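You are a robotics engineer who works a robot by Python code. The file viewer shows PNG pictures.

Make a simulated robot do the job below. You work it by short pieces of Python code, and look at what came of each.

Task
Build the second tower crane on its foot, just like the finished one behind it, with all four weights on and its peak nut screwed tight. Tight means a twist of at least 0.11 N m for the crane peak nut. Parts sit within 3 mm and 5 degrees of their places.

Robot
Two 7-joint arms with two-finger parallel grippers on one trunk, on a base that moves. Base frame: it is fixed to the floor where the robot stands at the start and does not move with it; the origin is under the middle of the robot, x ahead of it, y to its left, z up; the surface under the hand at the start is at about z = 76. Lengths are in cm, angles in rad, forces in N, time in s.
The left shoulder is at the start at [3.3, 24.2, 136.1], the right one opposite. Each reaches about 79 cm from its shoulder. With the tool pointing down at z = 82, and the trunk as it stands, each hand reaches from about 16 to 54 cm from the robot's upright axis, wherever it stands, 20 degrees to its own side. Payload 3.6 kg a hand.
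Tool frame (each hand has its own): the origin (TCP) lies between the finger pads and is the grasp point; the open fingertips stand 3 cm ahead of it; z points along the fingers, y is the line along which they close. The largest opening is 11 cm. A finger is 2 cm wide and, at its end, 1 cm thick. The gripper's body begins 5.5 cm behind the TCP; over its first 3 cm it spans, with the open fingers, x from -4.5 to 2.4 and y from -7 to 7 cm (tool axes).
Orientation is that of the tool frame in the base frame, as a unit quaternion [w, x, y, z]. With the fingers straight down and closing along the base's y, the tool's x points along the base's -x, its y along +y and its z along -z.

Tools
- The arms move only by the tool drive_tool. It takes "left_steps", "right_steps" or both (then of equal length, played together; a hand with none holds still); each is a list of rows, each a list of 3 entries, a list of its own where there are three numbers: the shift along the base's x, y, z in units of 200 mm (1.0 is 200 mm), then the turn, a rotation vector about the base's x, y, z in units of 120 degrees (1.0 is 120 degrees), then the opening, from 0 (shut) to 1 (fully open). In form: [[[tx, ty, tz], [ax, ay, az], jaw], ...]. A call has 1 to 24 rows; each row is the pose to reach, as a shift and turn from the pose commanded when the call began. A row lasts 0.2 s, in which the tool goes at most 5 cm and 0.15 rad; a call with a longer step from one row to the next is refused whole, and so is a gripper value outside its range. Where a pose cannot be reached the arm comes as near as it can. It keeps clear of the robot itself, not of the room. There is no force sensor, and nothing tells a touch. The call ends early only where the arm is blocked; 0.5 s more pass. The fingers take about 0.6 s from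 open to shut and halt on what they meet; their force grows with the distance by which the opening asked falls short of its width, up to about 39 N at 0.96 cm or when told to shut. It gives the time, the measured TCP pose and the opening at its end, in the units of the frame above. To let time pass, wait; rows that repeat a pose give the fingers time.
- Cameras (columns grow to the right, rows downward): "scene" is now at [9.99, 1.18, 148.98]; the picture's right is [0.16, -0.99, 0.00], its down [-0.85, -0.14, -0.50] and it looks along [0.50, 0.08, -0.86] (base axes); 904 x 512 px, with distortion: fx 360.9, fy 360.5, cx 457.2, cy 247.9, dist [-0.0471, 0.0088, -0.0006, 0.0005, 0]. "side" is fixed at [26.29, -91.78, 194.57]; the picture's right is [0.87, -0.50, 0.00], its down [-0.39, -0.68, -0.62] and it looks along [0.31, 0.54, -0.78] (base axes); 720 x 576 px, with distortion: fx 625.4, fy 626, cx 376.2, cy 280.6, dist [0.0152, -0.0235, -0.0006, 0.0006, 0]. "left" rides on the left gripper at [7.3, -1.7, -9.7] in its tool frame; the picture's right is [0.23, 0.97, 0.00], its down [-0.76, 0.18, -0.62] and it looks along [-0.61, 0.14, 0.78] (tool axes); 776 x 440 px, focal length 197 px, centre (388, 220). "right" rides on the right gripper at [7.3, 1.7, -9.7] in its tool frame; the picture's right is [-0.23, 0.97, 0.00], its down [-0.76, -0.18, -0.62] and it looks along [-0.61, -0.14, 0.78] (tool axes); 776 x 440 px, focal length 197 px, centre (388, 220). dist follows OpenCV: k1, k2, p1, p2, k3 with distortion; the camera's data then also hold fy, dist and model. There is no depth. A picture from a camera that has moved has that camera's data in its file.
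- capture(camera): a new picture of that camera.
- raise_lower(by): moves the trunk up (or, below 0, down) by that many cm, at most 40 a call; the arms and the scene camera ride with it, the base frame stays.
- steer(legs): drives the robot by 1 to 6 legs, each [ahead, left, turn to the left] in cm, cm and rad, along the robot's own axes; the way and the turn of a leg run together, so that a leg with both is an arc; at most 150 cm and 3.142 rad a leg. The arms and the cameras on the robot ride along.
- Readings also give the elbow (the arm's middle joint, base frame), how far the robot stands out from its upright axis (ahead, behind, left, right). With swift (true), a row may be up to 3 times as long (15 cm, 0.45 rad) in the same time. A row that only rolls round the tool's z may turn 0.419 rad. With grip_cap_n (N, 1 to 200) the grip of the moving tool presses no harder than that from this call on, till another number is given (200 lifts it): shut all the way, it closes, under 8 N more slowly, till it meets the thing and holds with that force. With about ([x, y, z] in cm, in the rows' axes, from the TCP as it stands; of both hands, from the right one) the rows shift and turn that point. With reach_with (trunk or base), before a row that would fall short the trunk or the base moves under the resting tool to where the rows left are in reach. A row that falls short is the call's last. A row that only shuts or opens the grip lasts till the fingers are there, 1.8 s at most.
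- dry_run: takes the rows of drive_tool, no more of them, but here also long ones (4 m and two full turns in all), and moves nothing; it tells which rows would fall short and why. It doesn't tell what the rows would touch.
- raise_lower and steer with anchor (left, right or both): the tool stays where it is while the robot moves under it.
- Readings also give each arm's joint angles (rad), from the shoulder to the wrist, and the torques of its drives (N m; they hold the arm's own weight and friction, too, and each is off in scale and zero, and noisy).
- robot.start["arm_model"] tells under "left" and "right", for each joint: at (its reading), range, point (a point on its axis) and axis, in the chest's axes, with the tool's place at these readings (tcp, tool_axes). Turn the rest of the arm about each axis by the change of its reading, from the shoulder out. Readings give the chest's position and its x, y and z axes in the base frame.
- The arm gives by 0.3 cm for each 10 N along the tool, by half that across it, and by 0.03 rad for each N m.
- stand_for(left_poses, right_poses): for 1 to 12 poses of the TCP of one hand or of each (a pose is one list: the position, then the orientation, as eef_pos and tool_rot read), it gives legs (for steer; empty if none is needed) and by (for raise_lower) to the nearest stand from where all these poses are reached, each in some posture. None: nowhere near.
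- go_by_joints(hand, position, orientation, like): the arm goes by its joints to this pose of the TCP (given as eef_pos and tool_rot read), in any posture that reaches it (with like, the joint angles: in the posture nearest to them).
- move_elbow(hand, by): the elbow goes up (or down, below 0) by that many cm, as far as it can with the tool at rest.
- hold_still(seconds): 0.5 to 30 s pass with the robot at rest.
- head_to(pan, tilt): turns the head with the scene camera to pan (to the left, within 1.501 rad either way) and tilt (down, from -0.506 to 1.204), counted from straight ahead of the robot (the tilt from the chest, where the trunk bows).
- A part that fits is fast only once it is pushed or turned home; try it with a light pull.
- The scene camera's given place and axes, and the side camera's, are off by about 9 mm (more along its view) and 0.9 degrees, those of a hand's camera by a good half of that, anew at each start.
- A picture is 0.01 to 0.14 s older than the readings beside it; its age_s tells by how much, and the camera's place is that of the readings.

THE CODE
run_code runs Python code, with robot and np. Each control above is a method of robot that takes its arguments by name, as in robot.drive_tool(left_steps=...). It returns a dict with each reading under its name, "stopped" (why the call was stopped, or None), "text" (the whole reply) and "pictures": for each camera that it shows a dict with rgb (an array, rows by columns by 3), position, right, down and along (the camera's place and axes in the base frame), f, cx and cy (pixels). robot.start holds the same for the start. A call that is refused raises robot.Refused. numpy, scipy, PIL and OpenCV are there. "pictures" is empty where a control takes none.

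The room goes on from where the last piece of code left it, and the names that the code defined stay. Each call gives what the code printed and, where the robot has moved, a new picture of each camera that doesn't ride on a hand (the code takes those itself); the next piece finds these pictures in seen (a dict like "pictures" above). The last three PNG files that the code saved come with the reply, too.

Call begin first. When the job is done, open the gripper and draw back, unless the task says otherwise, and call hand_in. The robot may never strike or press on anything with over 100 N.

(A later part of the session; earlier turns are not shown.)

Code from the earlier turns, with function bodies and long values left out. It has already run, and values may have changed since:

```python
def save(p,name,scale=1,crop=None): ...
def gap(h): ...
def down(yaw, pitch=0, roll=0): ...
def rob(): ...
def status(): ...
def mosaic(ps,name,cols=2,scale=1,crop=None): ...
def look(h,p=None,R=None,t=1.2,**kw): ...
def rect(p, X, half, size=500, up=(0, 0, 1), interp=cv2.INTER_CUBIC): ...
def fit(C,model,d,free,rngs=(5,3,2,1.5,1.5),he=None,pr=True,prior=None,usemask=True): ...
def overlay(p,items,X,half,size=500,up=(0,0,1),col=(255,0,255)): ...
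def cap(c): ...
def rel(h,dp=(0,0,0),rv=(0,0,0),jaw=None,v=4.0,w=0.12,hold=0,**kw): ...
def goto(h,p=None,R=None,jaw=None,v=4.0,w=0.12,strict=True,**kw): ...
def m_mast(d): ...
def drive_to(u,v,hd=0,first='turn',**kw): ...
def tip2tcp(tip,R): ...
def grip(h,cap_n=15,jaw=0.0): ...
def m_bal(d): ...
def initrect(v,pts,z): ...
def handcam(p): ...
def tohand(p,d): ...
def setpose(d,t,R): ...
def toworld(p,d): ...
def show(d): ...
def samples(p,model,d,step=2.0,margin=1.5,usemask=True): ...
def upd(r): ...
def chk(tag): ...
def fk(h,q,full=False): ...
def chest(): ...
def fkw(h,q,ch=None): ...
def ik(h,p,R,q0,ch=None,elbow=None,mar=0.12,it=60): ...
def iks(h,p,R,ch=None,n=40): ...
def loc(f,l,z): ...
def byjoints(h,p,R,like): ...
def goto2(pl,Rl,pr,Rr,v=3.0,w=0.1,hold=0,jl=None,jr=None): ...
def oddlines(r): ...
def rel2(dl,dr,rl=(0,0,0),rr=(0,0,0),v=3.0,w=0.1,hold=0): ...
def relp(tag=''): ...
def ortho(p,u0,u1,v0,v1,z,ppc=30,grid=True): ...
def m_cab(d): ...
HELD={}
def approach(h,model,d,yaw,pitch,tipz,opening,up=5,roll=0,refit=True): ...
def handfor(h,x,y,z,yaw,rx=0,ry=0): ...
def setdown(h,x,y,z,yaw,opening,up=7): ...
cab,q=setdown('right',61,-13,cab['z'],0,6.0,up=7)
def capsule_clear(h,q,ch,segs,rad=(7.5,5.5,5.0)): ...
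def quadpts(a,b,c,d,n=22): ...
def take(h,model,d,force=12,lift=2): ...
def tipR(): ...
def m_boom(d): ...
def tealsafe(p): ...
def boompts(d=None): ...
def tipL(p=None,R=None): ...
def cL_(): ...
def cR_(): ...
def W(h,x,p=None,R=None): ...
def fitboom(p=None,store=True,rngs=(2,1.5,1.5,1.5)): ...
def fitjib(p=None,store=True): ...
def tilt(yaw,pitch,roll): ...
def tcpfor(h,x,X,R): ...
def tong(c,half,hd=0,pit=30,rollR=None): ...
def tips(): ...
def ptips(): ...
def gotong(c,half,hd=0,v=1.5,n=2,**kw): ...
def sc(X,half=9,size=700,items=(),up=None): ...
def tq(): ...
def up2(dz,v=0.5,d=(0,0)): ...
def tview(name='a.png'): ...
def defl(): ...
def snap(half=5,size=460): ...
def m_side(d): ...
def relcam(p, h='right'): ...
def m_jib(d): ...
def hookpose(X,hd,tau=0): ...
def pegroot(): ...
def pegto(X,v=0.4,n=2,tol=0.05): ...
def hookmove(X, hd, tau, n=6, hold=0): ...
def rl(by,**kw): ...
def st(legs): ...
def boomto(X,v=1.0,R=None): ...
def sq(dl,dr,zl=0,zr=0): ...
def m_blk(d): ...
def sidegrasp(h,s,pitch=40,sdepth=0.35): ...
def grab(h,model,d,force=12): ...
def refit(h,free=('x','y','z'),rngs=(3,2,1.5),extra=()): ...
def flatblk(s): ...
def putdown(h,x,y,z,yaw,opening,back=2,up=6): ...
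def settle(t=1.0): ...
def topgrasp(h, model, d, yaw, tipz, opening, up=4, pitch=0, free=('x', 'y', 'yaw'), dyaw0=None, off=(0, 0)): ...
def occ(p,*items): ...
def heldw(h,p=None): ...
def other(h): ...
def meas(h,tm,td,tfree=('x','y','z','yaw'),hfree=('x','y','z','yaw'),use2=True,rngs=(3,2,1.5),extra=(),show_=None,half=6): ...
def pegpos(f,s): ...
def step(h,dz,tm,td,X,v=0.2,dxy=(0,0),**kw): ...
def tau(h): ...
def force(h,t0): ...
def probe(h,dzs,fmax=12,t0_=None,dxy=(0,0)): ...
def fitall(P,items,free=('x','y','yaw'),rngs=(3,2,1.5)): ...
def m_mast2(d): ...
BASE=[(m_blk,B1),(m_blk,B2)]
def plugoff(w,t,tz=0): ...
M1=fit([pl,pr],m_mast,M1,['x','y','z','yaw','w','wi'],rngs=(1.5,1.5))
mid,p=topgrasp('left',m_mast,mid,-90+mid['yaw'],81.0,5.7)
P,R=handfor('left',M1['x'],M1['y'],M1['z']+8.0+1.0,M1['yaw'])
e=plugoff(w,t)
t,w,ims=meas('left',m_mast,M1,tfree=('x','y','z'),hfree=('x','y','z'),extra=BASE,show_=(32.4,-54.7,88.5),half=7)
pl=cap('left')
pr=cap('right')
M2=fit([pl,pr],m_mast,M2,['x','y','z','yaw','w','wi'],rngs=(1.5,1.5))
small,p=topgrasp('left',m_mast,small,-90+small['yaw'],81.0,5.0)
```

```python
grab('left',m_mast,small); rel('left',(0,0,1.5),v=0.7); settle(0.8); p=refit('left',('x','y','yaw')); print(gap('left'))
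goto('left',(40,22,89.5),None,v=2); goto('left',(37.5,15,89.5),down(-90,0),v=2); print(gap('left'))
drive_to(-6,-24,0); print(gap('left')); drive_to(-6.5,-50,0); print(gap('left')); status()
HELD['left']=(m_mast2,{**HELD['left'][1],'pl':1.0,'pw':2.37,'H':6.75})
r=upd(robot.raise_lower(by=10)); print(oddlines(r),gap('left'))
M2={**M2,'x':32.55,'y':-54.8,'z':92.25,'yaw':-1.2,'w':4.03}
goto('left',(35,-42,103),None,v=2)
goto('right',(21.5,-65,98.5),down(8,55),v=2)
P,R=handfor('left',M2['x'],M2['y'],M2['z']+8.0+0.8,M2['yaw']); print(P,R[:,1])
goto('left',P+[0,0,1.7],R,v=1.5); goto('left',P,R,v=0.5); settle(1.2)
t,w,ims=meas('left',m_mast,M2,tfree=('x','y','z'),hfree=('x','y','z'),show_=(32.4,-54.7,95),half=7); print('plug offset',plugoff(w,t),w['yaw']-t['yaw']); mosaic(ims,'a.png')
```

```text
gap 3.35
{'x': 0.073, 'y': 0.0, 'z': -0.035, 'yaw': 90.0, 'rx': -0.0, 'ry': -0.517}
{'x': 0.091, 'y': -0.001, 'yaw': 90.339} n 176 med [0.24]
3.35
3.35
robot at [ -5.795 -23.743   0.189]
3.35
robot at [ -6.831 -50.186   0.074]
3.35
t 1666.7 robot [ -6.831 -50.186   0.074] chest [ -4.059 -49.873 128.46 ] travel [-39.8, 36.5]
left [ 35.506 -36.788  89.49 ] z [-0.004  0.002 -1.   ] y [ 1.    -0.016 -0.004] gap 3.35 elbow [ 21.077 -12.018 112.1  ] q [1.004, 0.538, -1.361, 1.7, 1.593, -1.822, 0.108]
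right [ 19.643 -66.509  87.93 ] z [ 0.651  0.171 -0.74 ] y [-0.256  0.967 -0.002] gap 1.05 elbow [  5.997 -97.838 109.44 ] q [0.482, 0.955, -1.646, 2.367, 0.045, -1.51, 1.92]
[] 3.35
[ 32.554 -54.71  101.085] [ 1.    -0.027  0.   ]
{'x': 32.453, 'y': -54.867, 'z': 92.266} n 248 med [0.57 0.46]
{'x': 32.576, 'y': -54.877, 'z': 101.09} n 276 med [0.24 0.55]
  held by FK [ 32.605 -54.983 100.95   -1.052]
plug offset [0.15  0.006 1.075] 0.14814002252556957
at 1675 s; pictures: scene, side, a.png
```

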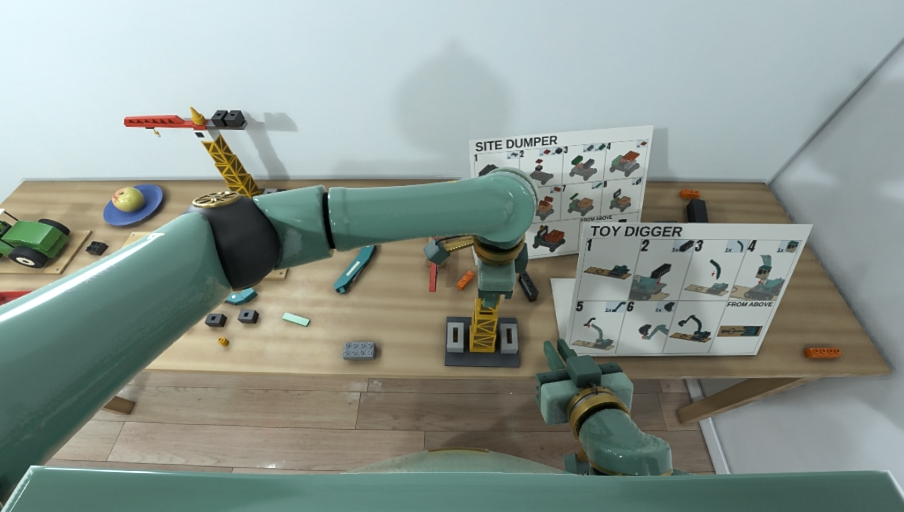

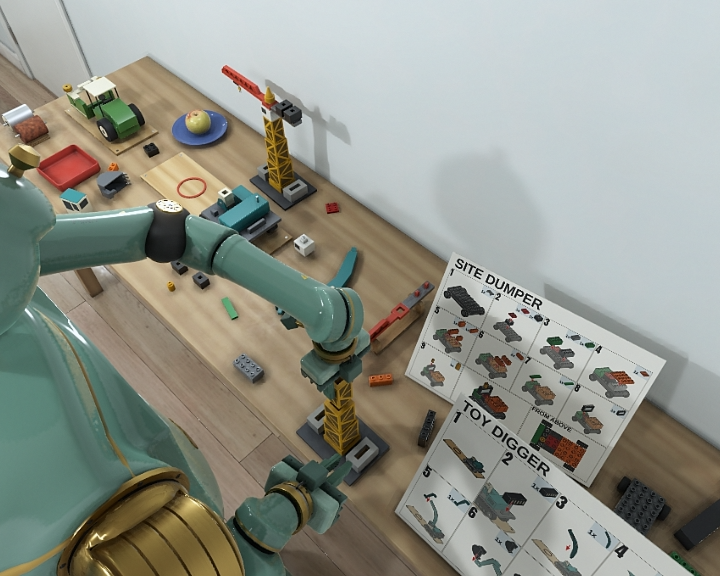

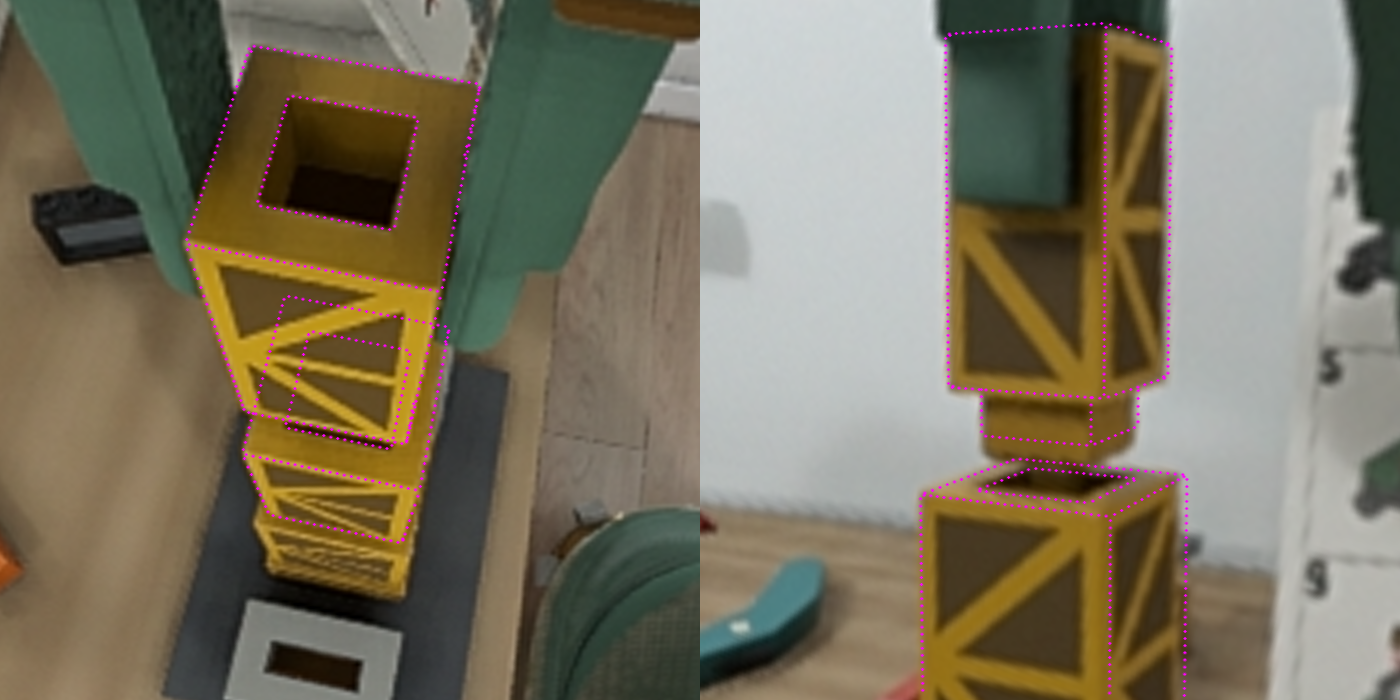

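```python
rel('left',(-0.12,0,-0.4),v=0.2); settle(1.0); t0=tau('left')
t,w,ims=meas('left',m_mast,M2,tfree=('x','y','z'),hfree=('x','y','z'),show_=(32.4,-54.7,95),half=7); e=plugoff(w,t); print('plug offset',e)
assert abs(e[:2]).max()<0.16
ok=probe('left',[-0.3]*5+[-0.2]*4,fmax=6)
t,w,ims=meas('left',m_mast,M2,tfree=('x','y','z'),hfree=('x','y','z'),show_=(32.4,-54.7,95),half=7); print('plug offset',plugoff(w,t)); mosaic(ims,'a.png')
```

```text
{'x': 32.494, 'y': -54.866, 'z': 92.275} n 221 med [0.28 0.43]
{'x': 32.52, 'y': -54.856, 'z': 100.671} n 283 med [0.23 0.37]
  held by FK [ 32.547 -54.955 100.537  -1.113]
plug offset [0.056 0.024 0.646]
  z 100.34 part z 100.3 F [ 0.4 -0.1  0.1] gap 3.35
  z 100.08 part z 100.04 F [ 0.1 -0.1  0.6] gap 3.35
  z 99.69 part z 99.65 F [0.3 0.  0.3] gap 3.35
  z 99.38 part z 99.34 F [-0.  -0.1  0.7] gap 3.35
  z 99.1 part z 99.06 F [ 0.1 -0.7  0.1] gap 3.35
  z 99.0 part z 98.96 F [ 0.8 -0.7 -2.1] gap 3.35
  z 98.99 part z 98.95 F [ 1.2 -1.4 -6.2] gap 3.35
{'x': 32.582, 'y': -54.875, 'z': 92.075} n 198 med [0.42 0.34]
{'x': 32.513, 'y': -54.867, 'z': 99.188} n 271 med [0.25 0.4 ]
  held by FK [ 32.543 -54.973  99.045  -1.049]
plug offset [-0.05   0.026 -0.636]
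at 1687 s; pictures: scene, side, a.png
```

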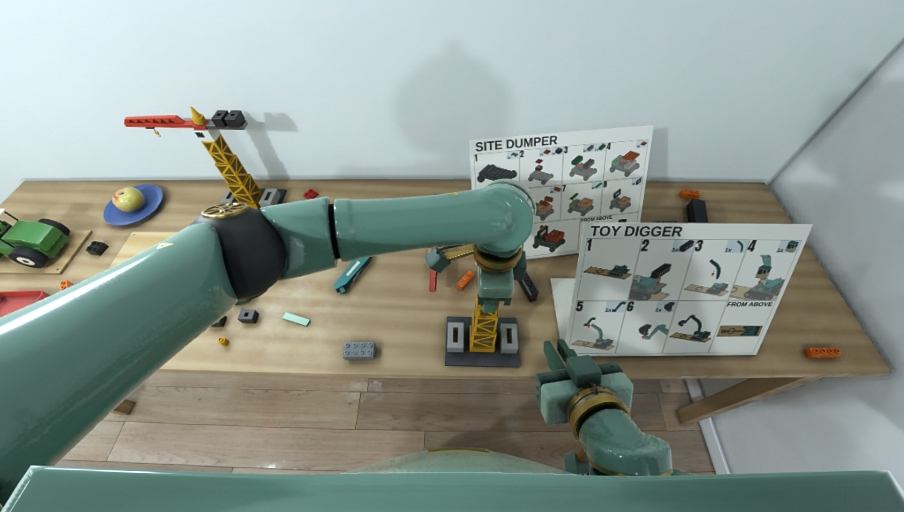

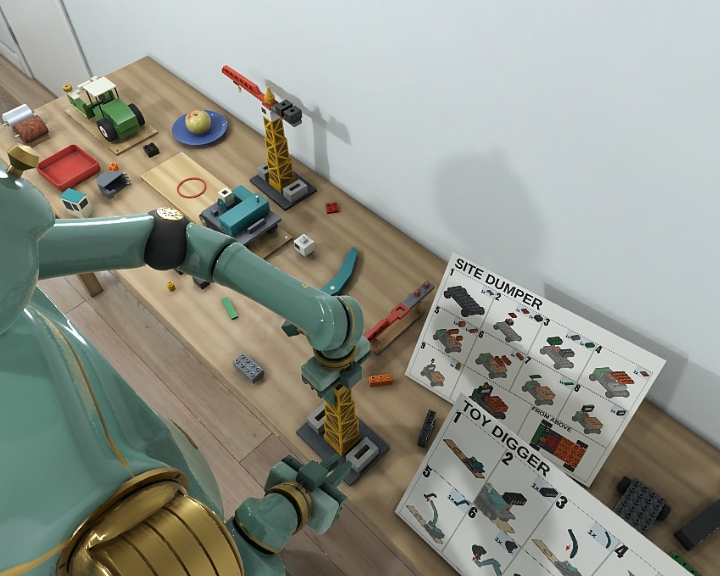

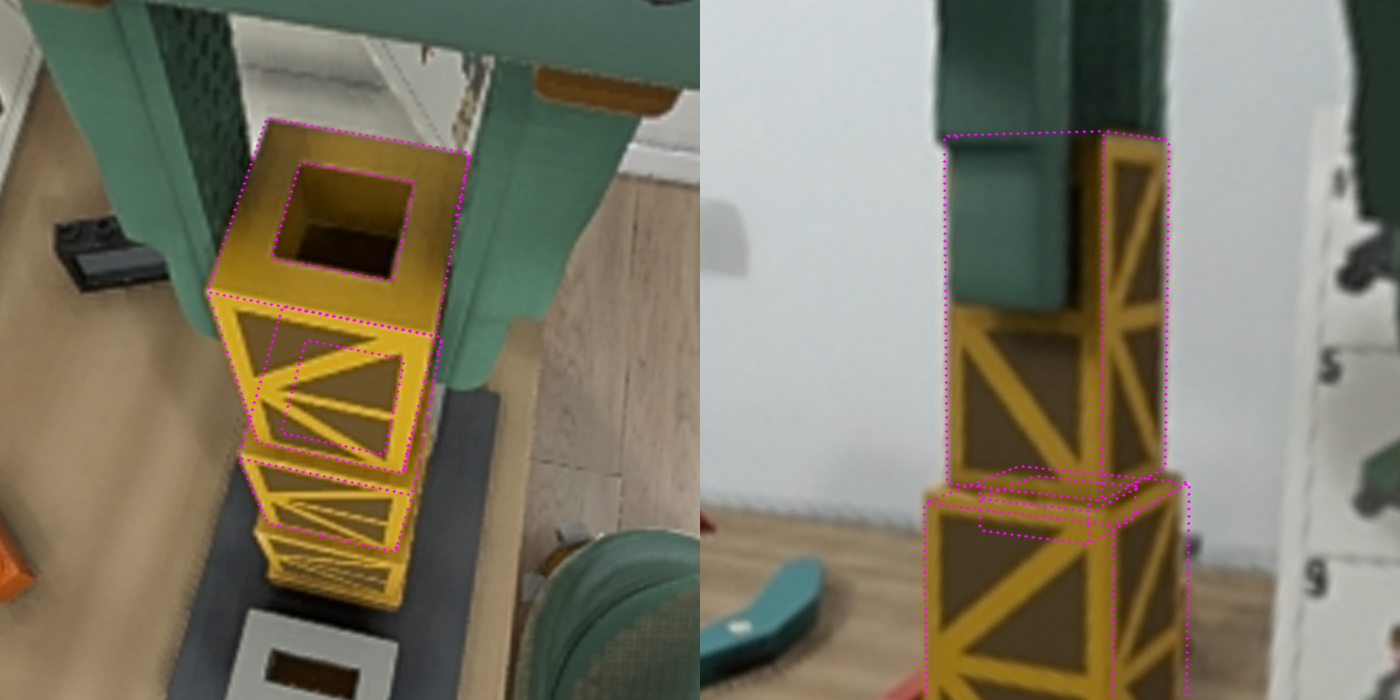

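```python
probe('left',[0.15],fmax=30); rel('left',jaw=5.0/11,hold=3); settle(0.5); rel('left',(0,0,7),v=1.5); m_,M3=heldw('left'); del HELD['left']; settle(1.0)
M3={**M3,'x':32.52,'y':-54.87,'z':99.1,'rx':0,'ry':0,'H':6.75}
pl=cap('left'); pr=cap('right')
M3=fit([pl,pr],m_mast,M3,['x','y','z'],rngs=(3,2,1.5)); print(fit([pl],m_mast,M3,['x','y','yaw'],rngs=(1.5,1.5))['yaw'])
mosaic([overlay(pl,[(m_mast,M3)],(32.4,-54.7,96),6,700),rect(pr,(32.4,-54.7,90),12,700)],'a.png')
goto('left',(38,-40,108),down(-90,0),v=3); goto('left',(42,-30,104),down(-45,10),v=3); goto('left',(45,-28,102),down(0,20),v=3); goto('right',(19,-68,98),down(15,42),v=2.5)
r=upd(robot.raise_lower(by=-10)); print(oddlines(r)); status()
```

```text
z 99.0 part z 98.96 F [ 1.2 -1.1 -4.2] gap 3.35
{'x': 32.525, 'y': -54.764, 'z': 99.046} n 245 med [0.31 0.34]
{'x': 32.522, 'y': -54.762, 'yaw': -2.231} n 136 med [0.29]
-2.2310727189048745
[]
t 1699.7 robot [ -6.832 -50.154   0.074] chest [ -4.028 -49.84  128.41 ] travel [-39.8, 36.5]
left [ 45.037 -27.98   92.22 ] z [ 0.34  -0.006 -0.94 ] y [ 0.004  1.    -0.004] gap 5.04 elbow [ 17.478  -8.125 111.25 ] q [0.869, 0.675, -1.066, 1.67, 1.216, -1.613, 1.339]
right [ 19.057 -67.878  88.19 ] z [ 0.646  0.178 -0.742] y [-0.263  0.965  0.002] gap 1.05 elbow [-16.781 -88.166 104.29 ] q [-0.572, 0.508, -0.41, 2.386, 0.094, -1.072, 0.763]
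at 1700 s; pictures: scene, side, a.png
```

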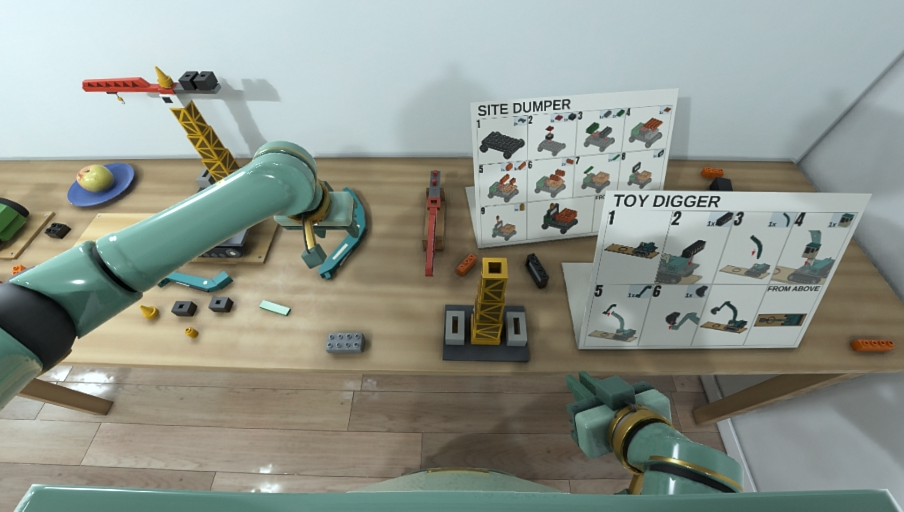

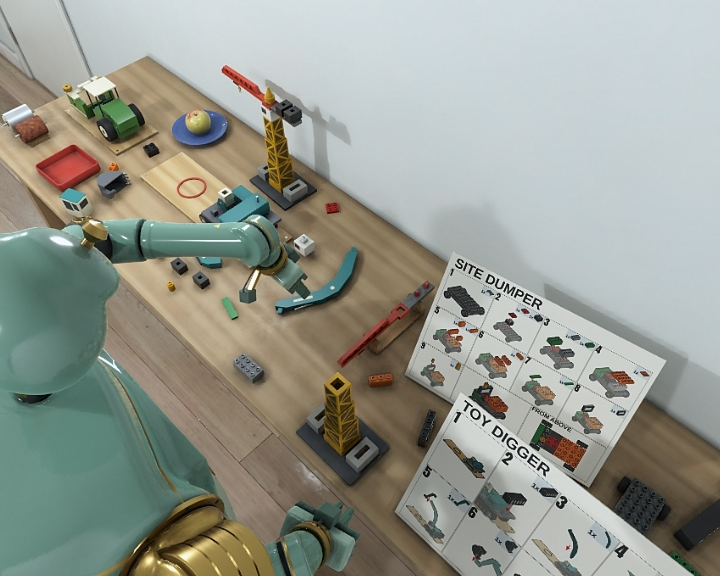

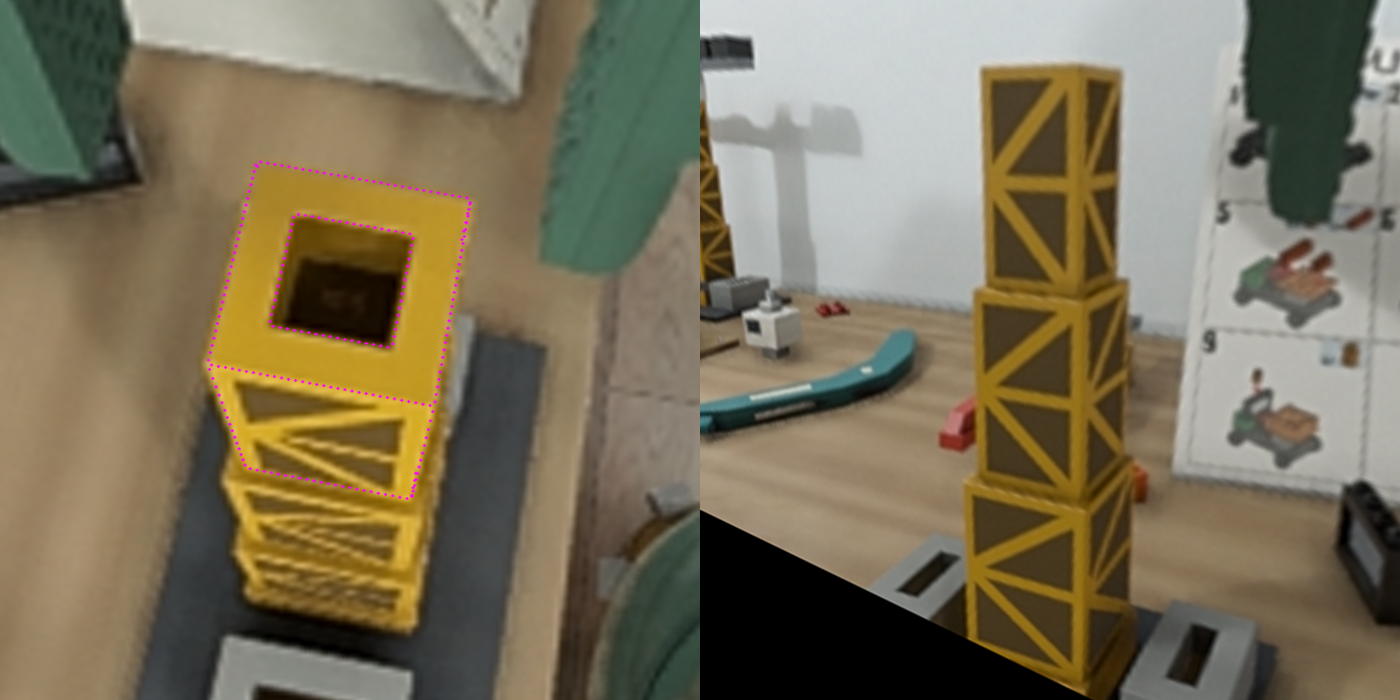

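```python
goto('right',loc(21,-28,86),down(10,15),v=2.5); status()
drive_to(-6.8,-30,0); drive_to(-1,-30,0)
print(cab)
p1=look('left',(53,-12.9,88),down(0,22),v=2.5,jaw=5.5/11)
p2=look('left',(56,-14,87),down(-40,25),v=2.5)
p3=look('left',(55,-13.5,86),down(25,25),v=2.5)
def m_cab(d): # origin centre of the body's top; long side along y
    return [(0,0,-d['H'],0,d['lx'],d['ly']),(0,0,0,d['bh'],d['bw'],d['bw']),(0,0,0,d['sh'],0.6,0.6,''),(0,0,-d['H']-1.0,-d['H'],1.78,1.78)],[]
cab=fit([p1,p2,p3],m_cab,{**cab,'lx':3.3,'ly':3.75,'H':3.0,'rx':0,'ry':0},['x','y','yaw'],rngs=(4,3,2,1.5))
cab=fit([p1,p2,p3],m_cab,cab,['x','y','z','yaw','lx','ly','H','bh','bw'],rngs=(3,2,1.5))
mosaic([overlay(p,[(m_cab,cab)],(61,-12.9,79.5),4,600) for p in(p1,p2,p3)],'a.png',cols=3)
```

```text
t 1701.1 robot [ -6.832 -50.154   0.074] chest [ -3.993 -49.83  128.4  ] travel [-39.8, 36.5]
left [ 45.035 -28.021  91.99 ] z [ 0.338 -0.007 -0.941] y [ 0.004  1.    -0.006] gap 5.04 elbow [ 17.417  -8.19  111.35 ] q [0.867, 0.674, -1.066, 1.667, 1.215, -1.611, 1.337]
right [ 14.054 -78.258  86.08 ] z [ 0.26   0.04  -0.965] y [-0.174  0.985 -0.006] gap 1.05 elbow [-15.003 -94.085 108.42 ] q [-0.63, 0.724, -0.145, 2.416, 0.745, -1.527, 0.894]
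robot at [ -6.359 -30.033  -0.04 ]
robot at [ -1.183 -30.068   0.303]
{'x': 60.99206172493357, 'y': -12.930823654987792, 'z': 80.12991589509092, 'yaw': -0.40988148995087653, 'lx': 3.396193767099936, 'ly': 3.847326635493634, 'H': 2.8933763930362635, 'bh': 0.7237540285215773, 'bw': 1.3878791393772933, 'sh': 2.0, 'rx': 0, 'ry': 0}
{'x': 61.149, 'y': -13.018, 'yaw': -1.131} n 365 med [0.46 0.38 0.38]
{'x': 61.059, 'y': -13.034, 'z': 80.223, 'yaw': -0.984, 'lx': 3.407, 'ly': 3.813, 'H': 2.9, 'bh': 0.731, 'bw': 1.336} n 368 med [0.36 0.15 0.18]
at 1714 s; pictures: scene, side, a.png
```

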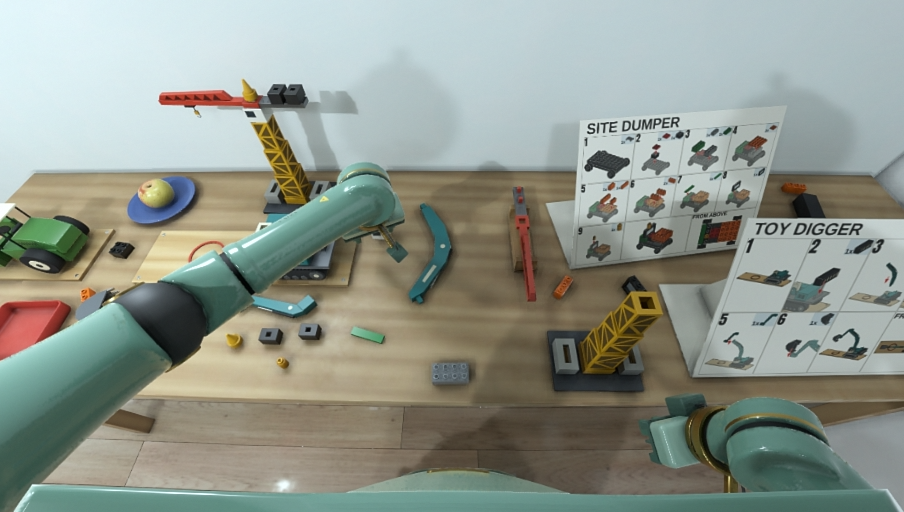

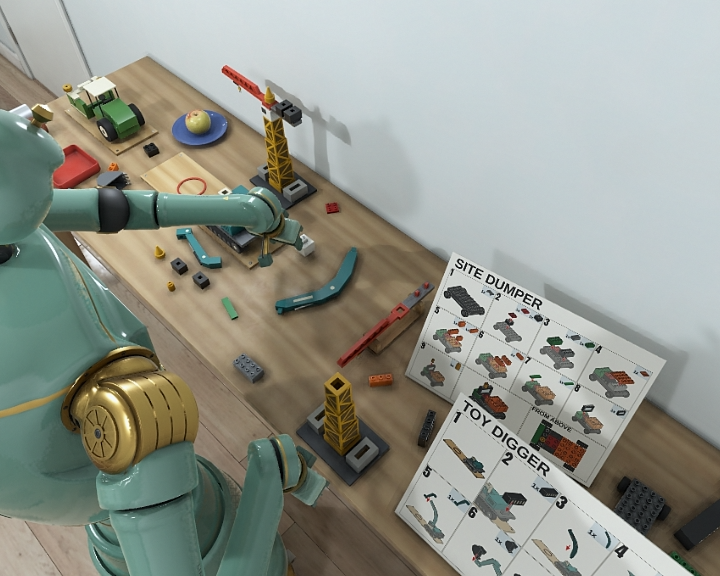

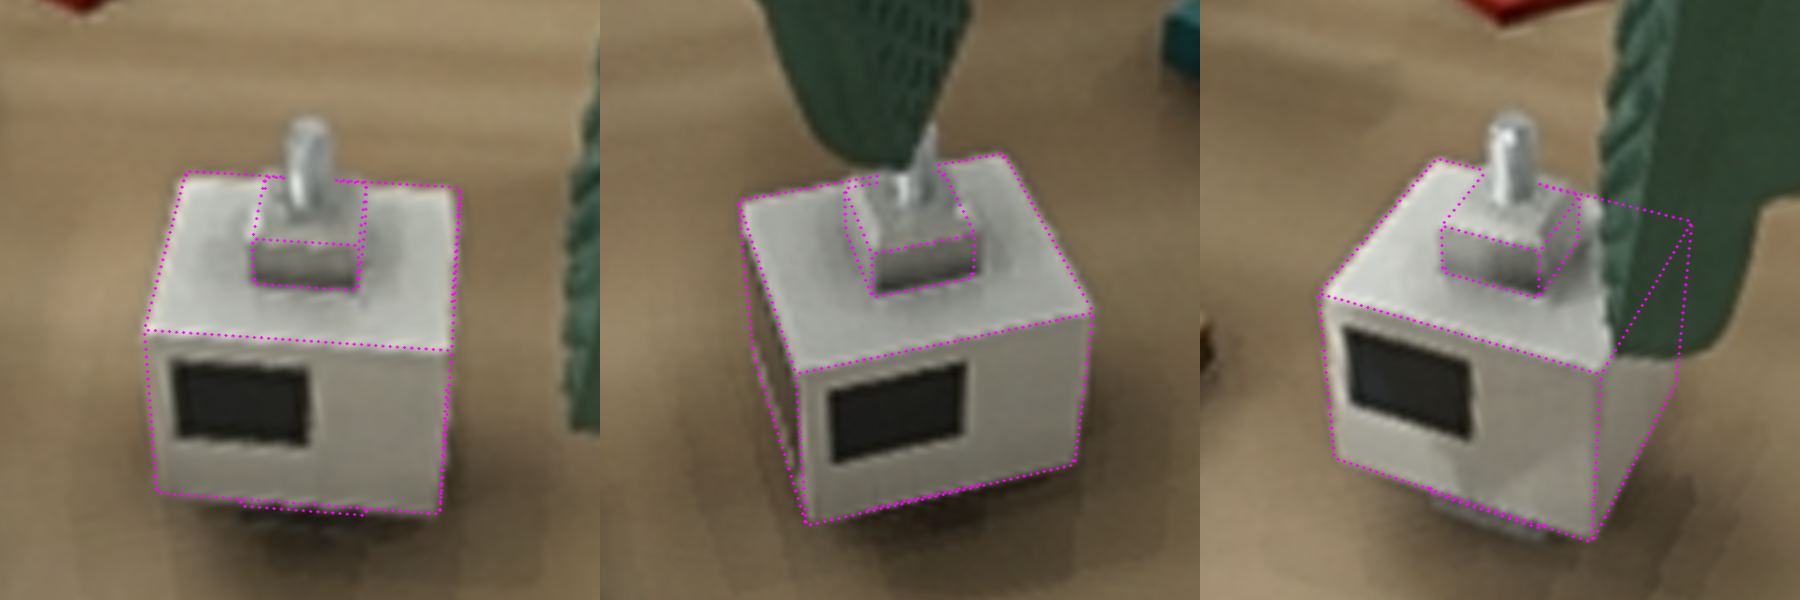

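```python
cab,p=topgrasp('left',m_cab,cab,cab['yaw'],78.0,5.4,pitch=22,off=(0.4,0),up=5)
grab('left',m_cab,cab); rel('left',(0,0,1.5),v=0.7); settle(0.8); p=refit('left',('x','y','yaw')); print(gap('left'))
save(overlay(p,[heldw('left',p)],(61,-12.9,80.5),5,600),'a.png')
goto('left',(56,-15,86.5),None,v=2); goto('left',(42,-18,86.5),None,v=2); print(gap('left'))
drive_to(-8,-30,0); drive_to(-8,-50,0); print(gap('left')); status()
```

```text
{'x': 61.098, 'y': -12.982, 'yaw': -0.122} n 157 med [0.18]
{'x': 61.097, 'y': -13.034, 'yaw': -0.62} n 193 med [0.37]
offset [-0.459 -0.065  0.801] yaw err 0.33
gap 3.75
{'x': 0.451, 'y': 0.0, 'z': -0.849, 'yaw': -0.0, 'rx': 0.0, 'ry': 21.94}
{'x': 0.571, 'y': -0.019, 'yaw': -0.408} n 175 med [0.36]
3.75
3.75
robot at [ -7.845 -30.039   0.074]
robot at [ -7.692 -49.922   0.303]
3.75
t 1730.7 robot [ -7.692 -49.922   0.303] chest [ -5.361 -50.301 128.49 ] travel [-39.8, 36.5]
left [ 35.047 -37.809  86.44 ] z [ 0.373  0.001 -0.928] y [-0.004  1.    -0.001] gap 3.75 elbow [ 13.445 -12.936 105.23 ] q [0.661, 0.518, -1.155, 1.827, 0.925, -1.724, 1.655]
right [ 12.778 -78.6    86.14 ] z [ 0.253  0.045 -0.966] y [-0.177  0.984 -0.001] gap 1.05 elbow [-16.319 -94.968 108.25 ] q [-0.623, 0.726, -0.145, 2.41, 0.763, -1.532, 0.895]
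at 1731 s; pictures: scene, side, a.png
```

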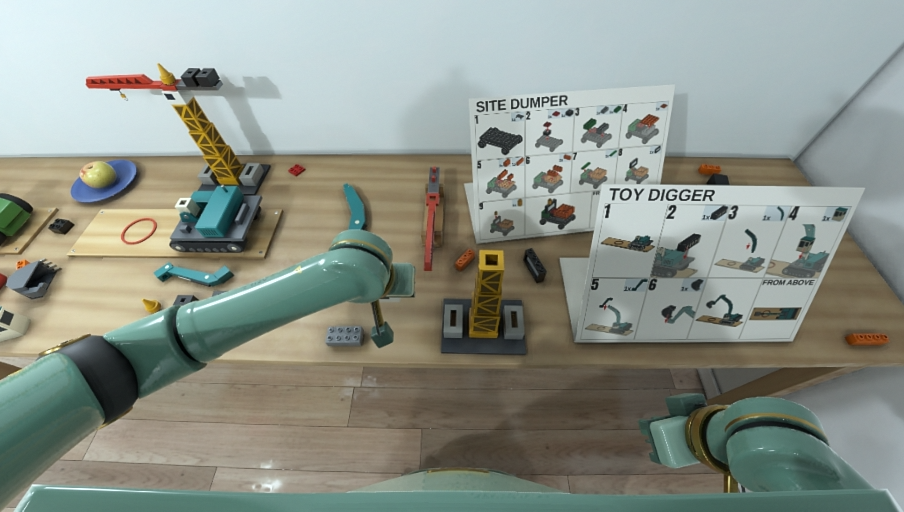

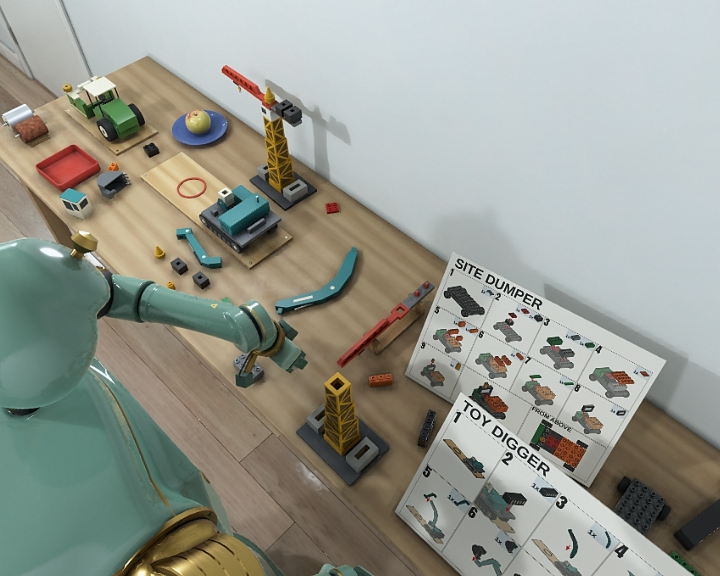

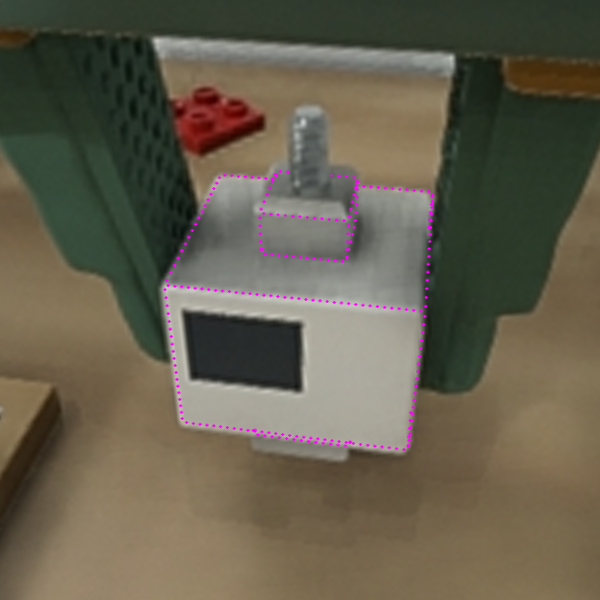

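```python
goto('left',(35,-38,94),None,v=2.5); goto('right',(21,-72,89),down(18,50),v=2.5)
r=upd(robot.raise_lower(by=12)); print(oddlines(r),gap('left'))
goto('right',(21.5,-70,102),down(20,58),v=2); goto('left',(32,-44,107.5),None,v=2); goto('left',(32,-54.8,107.5),None,v=1.5); settle(1.2)
pl=cap('left'); pr=cap('right')
def m_cab(d): # origin centre of the body's top; long side along y
    return [(0,0,-d['H'],0,d['lx'],d['ly']),(0,0,0,d['bh'],d['bw'],d['bw']),(0,0,0,d['sh'],0.6,0.6,''),(0,0,-d['H']-d['pl'],-d['H'],d['pw'],d['pw'])],[]
hc={**HELD['left'][1],'pl':1.1,'pw':1.78,'sh':2.4}
V=[handcam(pl),relcam(pr,'left')]
hc=fit(V,m_cab,hc,['x','y','z','yaw','ry'],rngs=(4,3,2,1.5)); hc=fit(V,m_cab,hc,['x','y','z','yaw','ry','lx','ly','H','pl','pw','bh','bw'],rngs=(3,2,1.5)); HELD['left']=(m_cab,hc)
w=toworld(pl,hc); show(w)
mosaic([overlay(p,[(m_cab,w),(m_mast,M3)],(32.5,-54.8,103),6,700) for p in(pl,pr)],'a.png'); status()
```

```text
[] 3.75
{'x': 0.435, 'y': -0.039, 'z': -0.679, 'yaw': -0.305, 'ry': 23.141} n 223 med [0.25 0.41]
{'x': 0.36, 'y': -0.041, 'z': -0.58, 'yaw': -0.241, 'ry': 21.653, 'lx': 3.251, 'ly': 3.8, 'H': 2.952, 'pl': 1.372, 'pw': 1.466, 'bh': 0.766, 'bw': 1.352} n 234 med [0.17 0.33]
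{'x': 32.456, 'y': -54.787, 'z': 107.379, 'yaw': 0.002, 'rx': -0.122, 'ry': -0.336}
t 1741.6 robot [ -7.69  -49.881   0.189] chest [ -7.26  -50.117 140.45 ] travel [-51.8, 24.5]
left [ 31.876 -54.783 107.73 ] z [ 0.375 -0.002 -0.927] y [-0.003  1.    -0.003] gap 3.75 elbow [ 15.698 -28.725 117.05 ] q [0.709, -0.003, -1.126, 1.686, 1.108, -2.281, 2.005]
right [ 21.278 -70.052 102.06 ] z [ 0.797  0.289 -0.531] y [-0.342  0.94  -0.002] gap 1.05 elbow [-19.425 -87.923 116.   ] q [-0.621, 0.471, -0.23, 2.281, 0.168, -0.618, 0.403]
at 1742 s; pictures: scene, side, a.png
```

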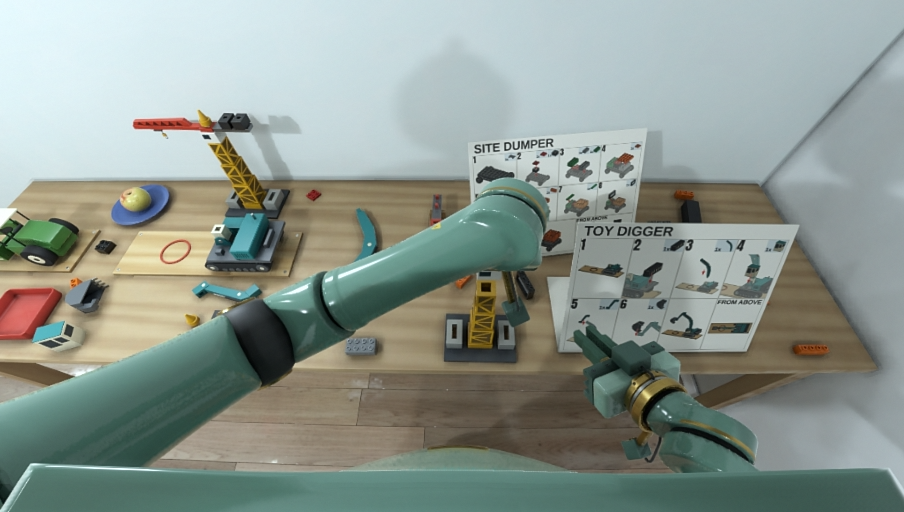

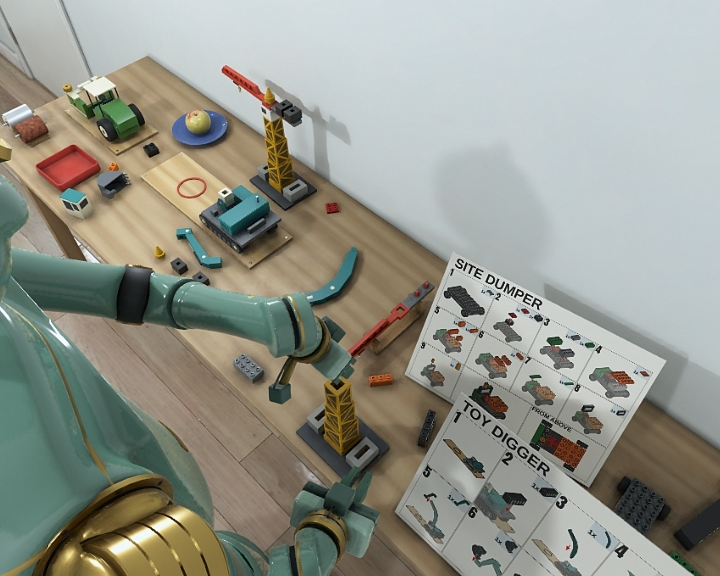

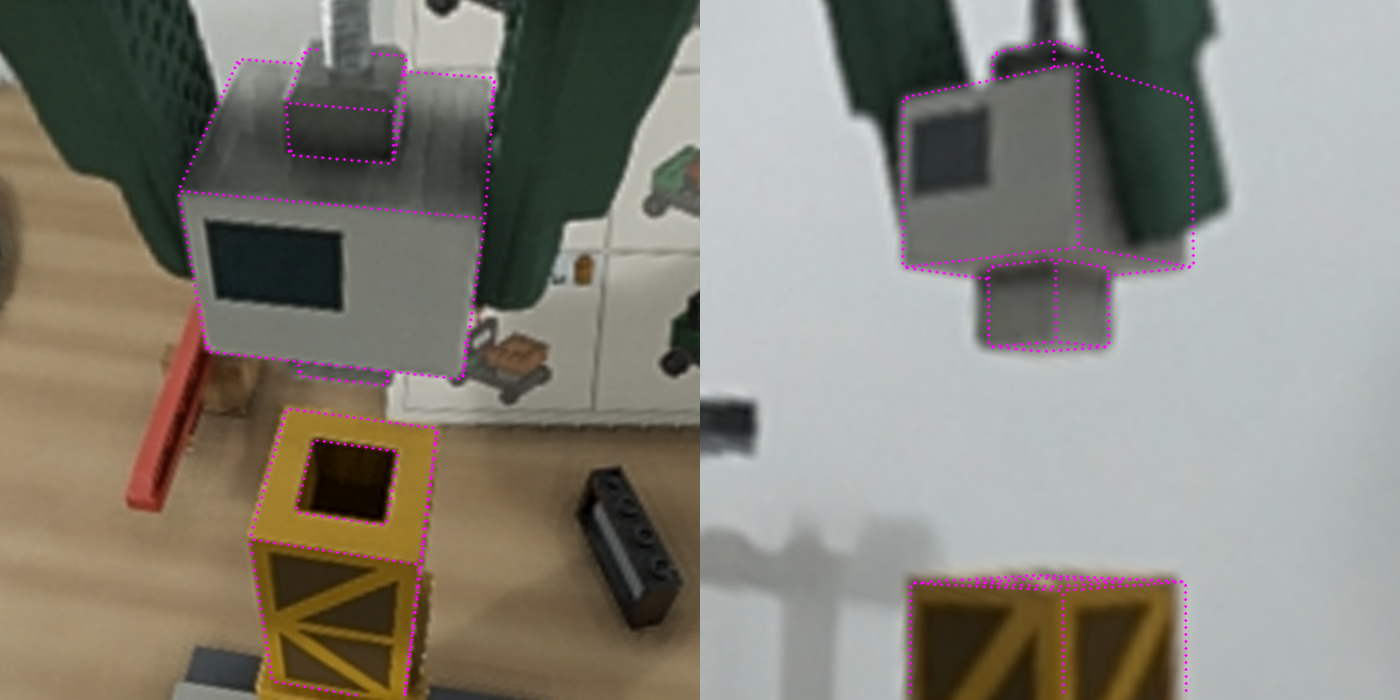

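```python
HELD['left']=(m_cab,{**hc,'pw':1.7}); M3['yaw']=-1.6
P,R=handfor('left',M3['x'],M3['y'],104.0,M3['yaw']); goto('left',P+[0,0,1],R,v=0.8,w=0.03); goto('left',P,R,v=0.3); settle(1.2)
t,w,ims=meas('left',m_mast,M3,tfree=('x','y','z'),hfree=('x','y','z'),show_=(32.5,-54.8,100.5),half=4.5); e=plugoff(w,t); print('plug offset',e,w['yaw']); mosaic(ims,'a.png')
```

```text
{'x': 32.342, 'y': -54.802, 'z': 99.125} n 271 med [0.23 0.38]
{'x': 32.577, 'y': -54.95, 'z': 104.018} n 249 med [0.19 0.27]
  held by FK [ 32.582 -54.952 104.01   -1.499]
plug offset [ 0.254 -0.14   0.941] -1.4992118132667198
at 1745 s; pictures: scene, side, a.png
```

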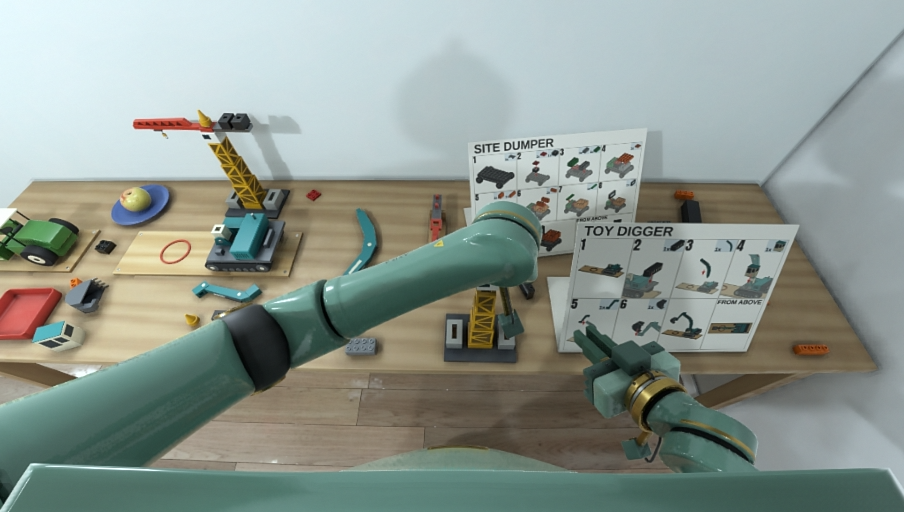

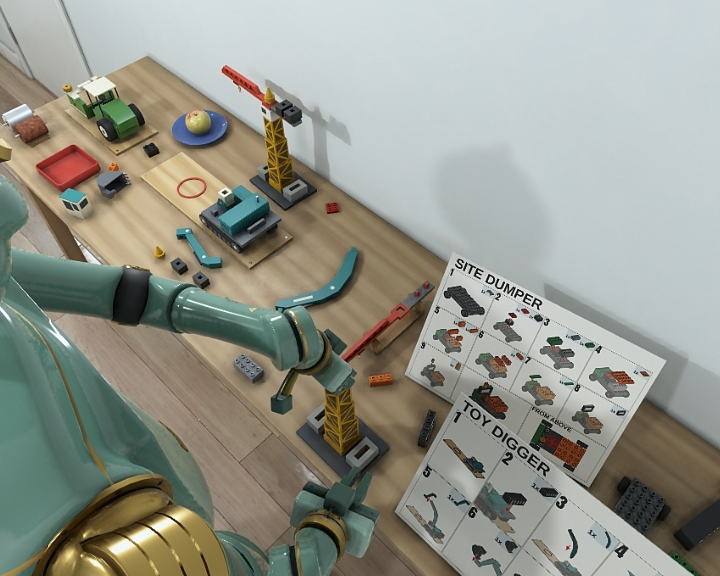

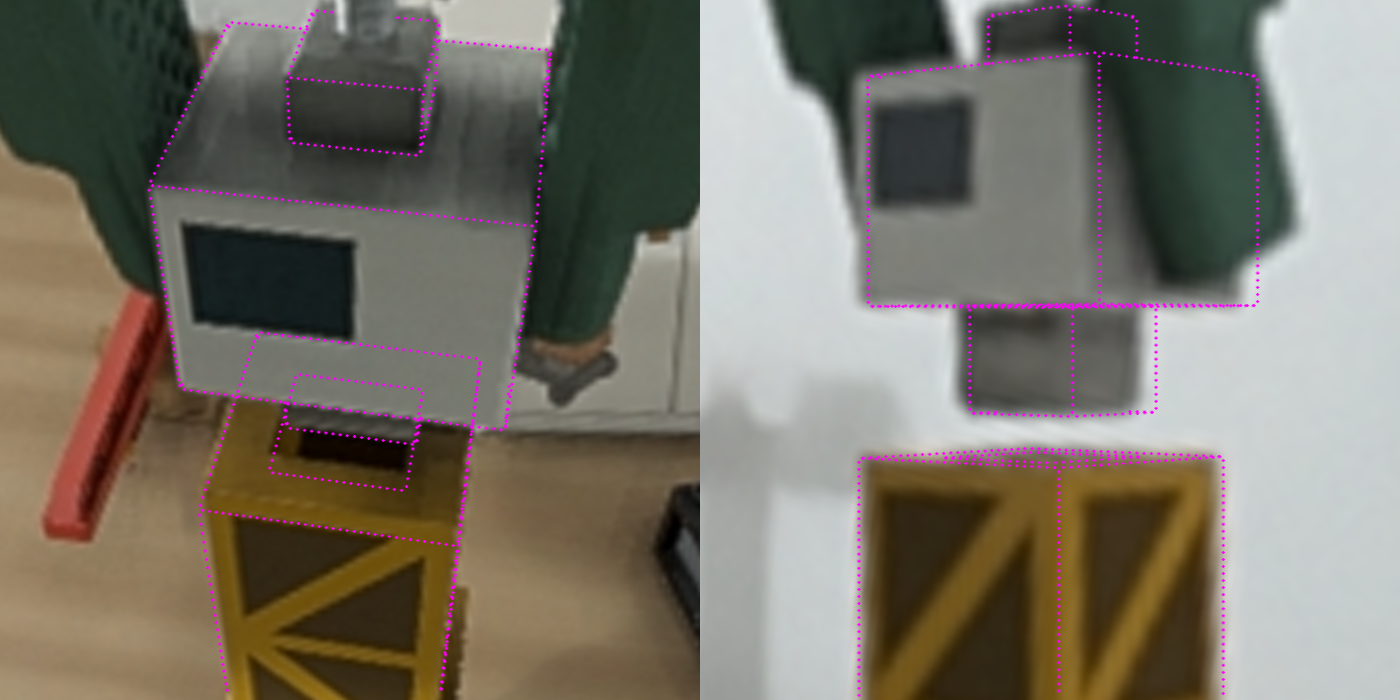

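```python
rel('left',(-0.03,0.16,-0.2),v=0.2); settle(1.2)
pl=cap('left'); pr=cap('right'); m_,w=heldw('left',pl); show(w)
occ(pl,(m_cab,w)); t=fit([pl],m_mast,M3,['x','y'],rngs=(1.5,1.5))
mosaic([overlay(pl,[(m_cab,w),(m_mast,t)],(32.5,-54.8,100.5),4.5,700),rect(pr,(32.5,-54.8,100),3,700)],'a.png')
```

```text
{'x': 32.477, 'y': -54.74, 'z': 103.767, 'yaw': -1.541, 'rx': 0.085, 'ry': -0.223}
{'x': 32.581, 'y': -54.76} n 115 med [0.24]
at 1747 s; pictures: scene, side, a.png
```

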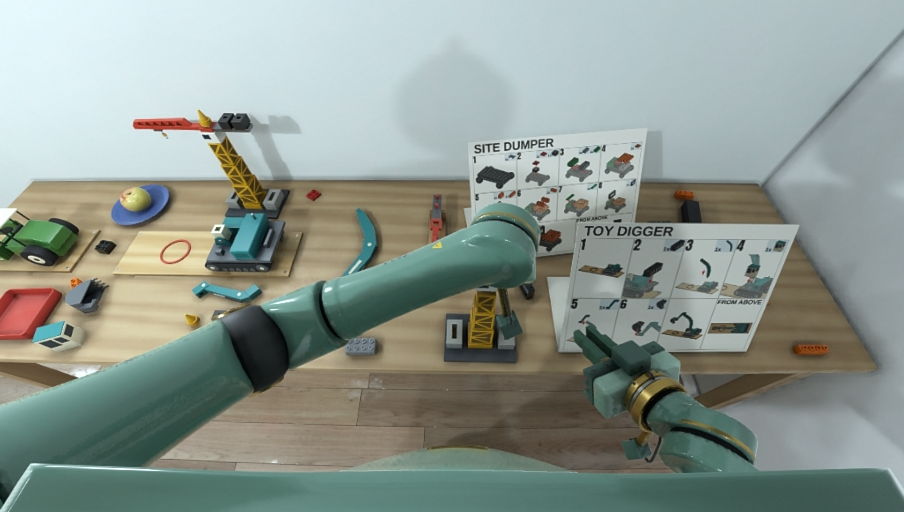

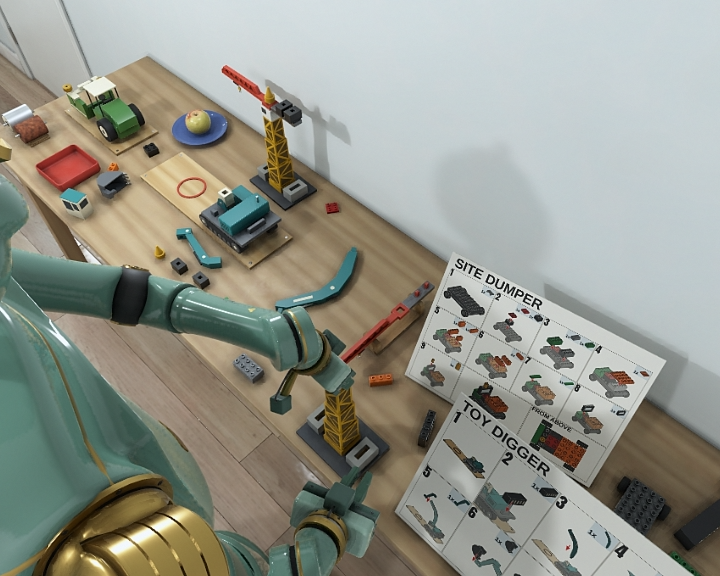

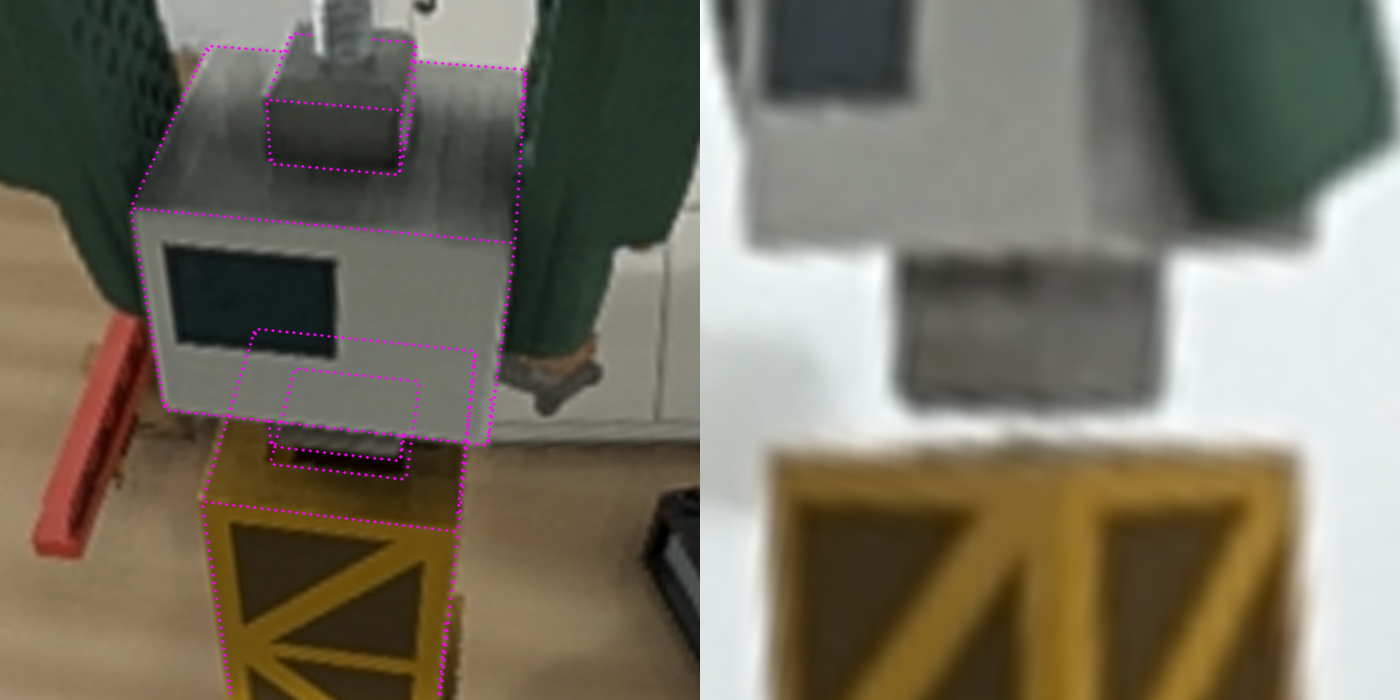

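```python
rel('left',(0.05,0,-0.15),v=0.2); settle(0.8); t0=tau('left')
ok=probe('left',[-0.25]*6+[-0.15]*4,fmax=5)
pl=cap('left'); pr=cap('right')
mosaic([rect(pl,(32.5,-54.8,100.5),4.5,700),rect(pr,(32.5,-54.8,100),3,700)],'a.png')
```

```text
z 103.83 part z 103.43 F [-0.4  0.3  0.3] gap 3.75
  z 103.58 part z 103.18 F [-0.   0.2  0.2] gap 3.75
  z 103.42 part z 103.02 F [ 0.1  0.2 -0.3] gap 3.75
  z 103.06 part z 102.66 F [-0.2 -0.1  0.1] gap 3.75
  z 102.83 part z 102.43 F [ 0.1 -0.3  0.4] gap 3.75
  z 102.47 part z 102.07 F [-0.6 -0.2  0.3] gap 3.75
  z 102.46 part z 102.06 F [-0.4 -0.2 -3. ] gap 3.75
  z 102.58 part z 102.18 F [-1.  -0.5 -4.9] gap 3.75
  z 102.57 part z 102.17 F [ -0.1  -0.  -10.1] gap 3.75
at 1759 s; pictures: scene, side, a.png
```

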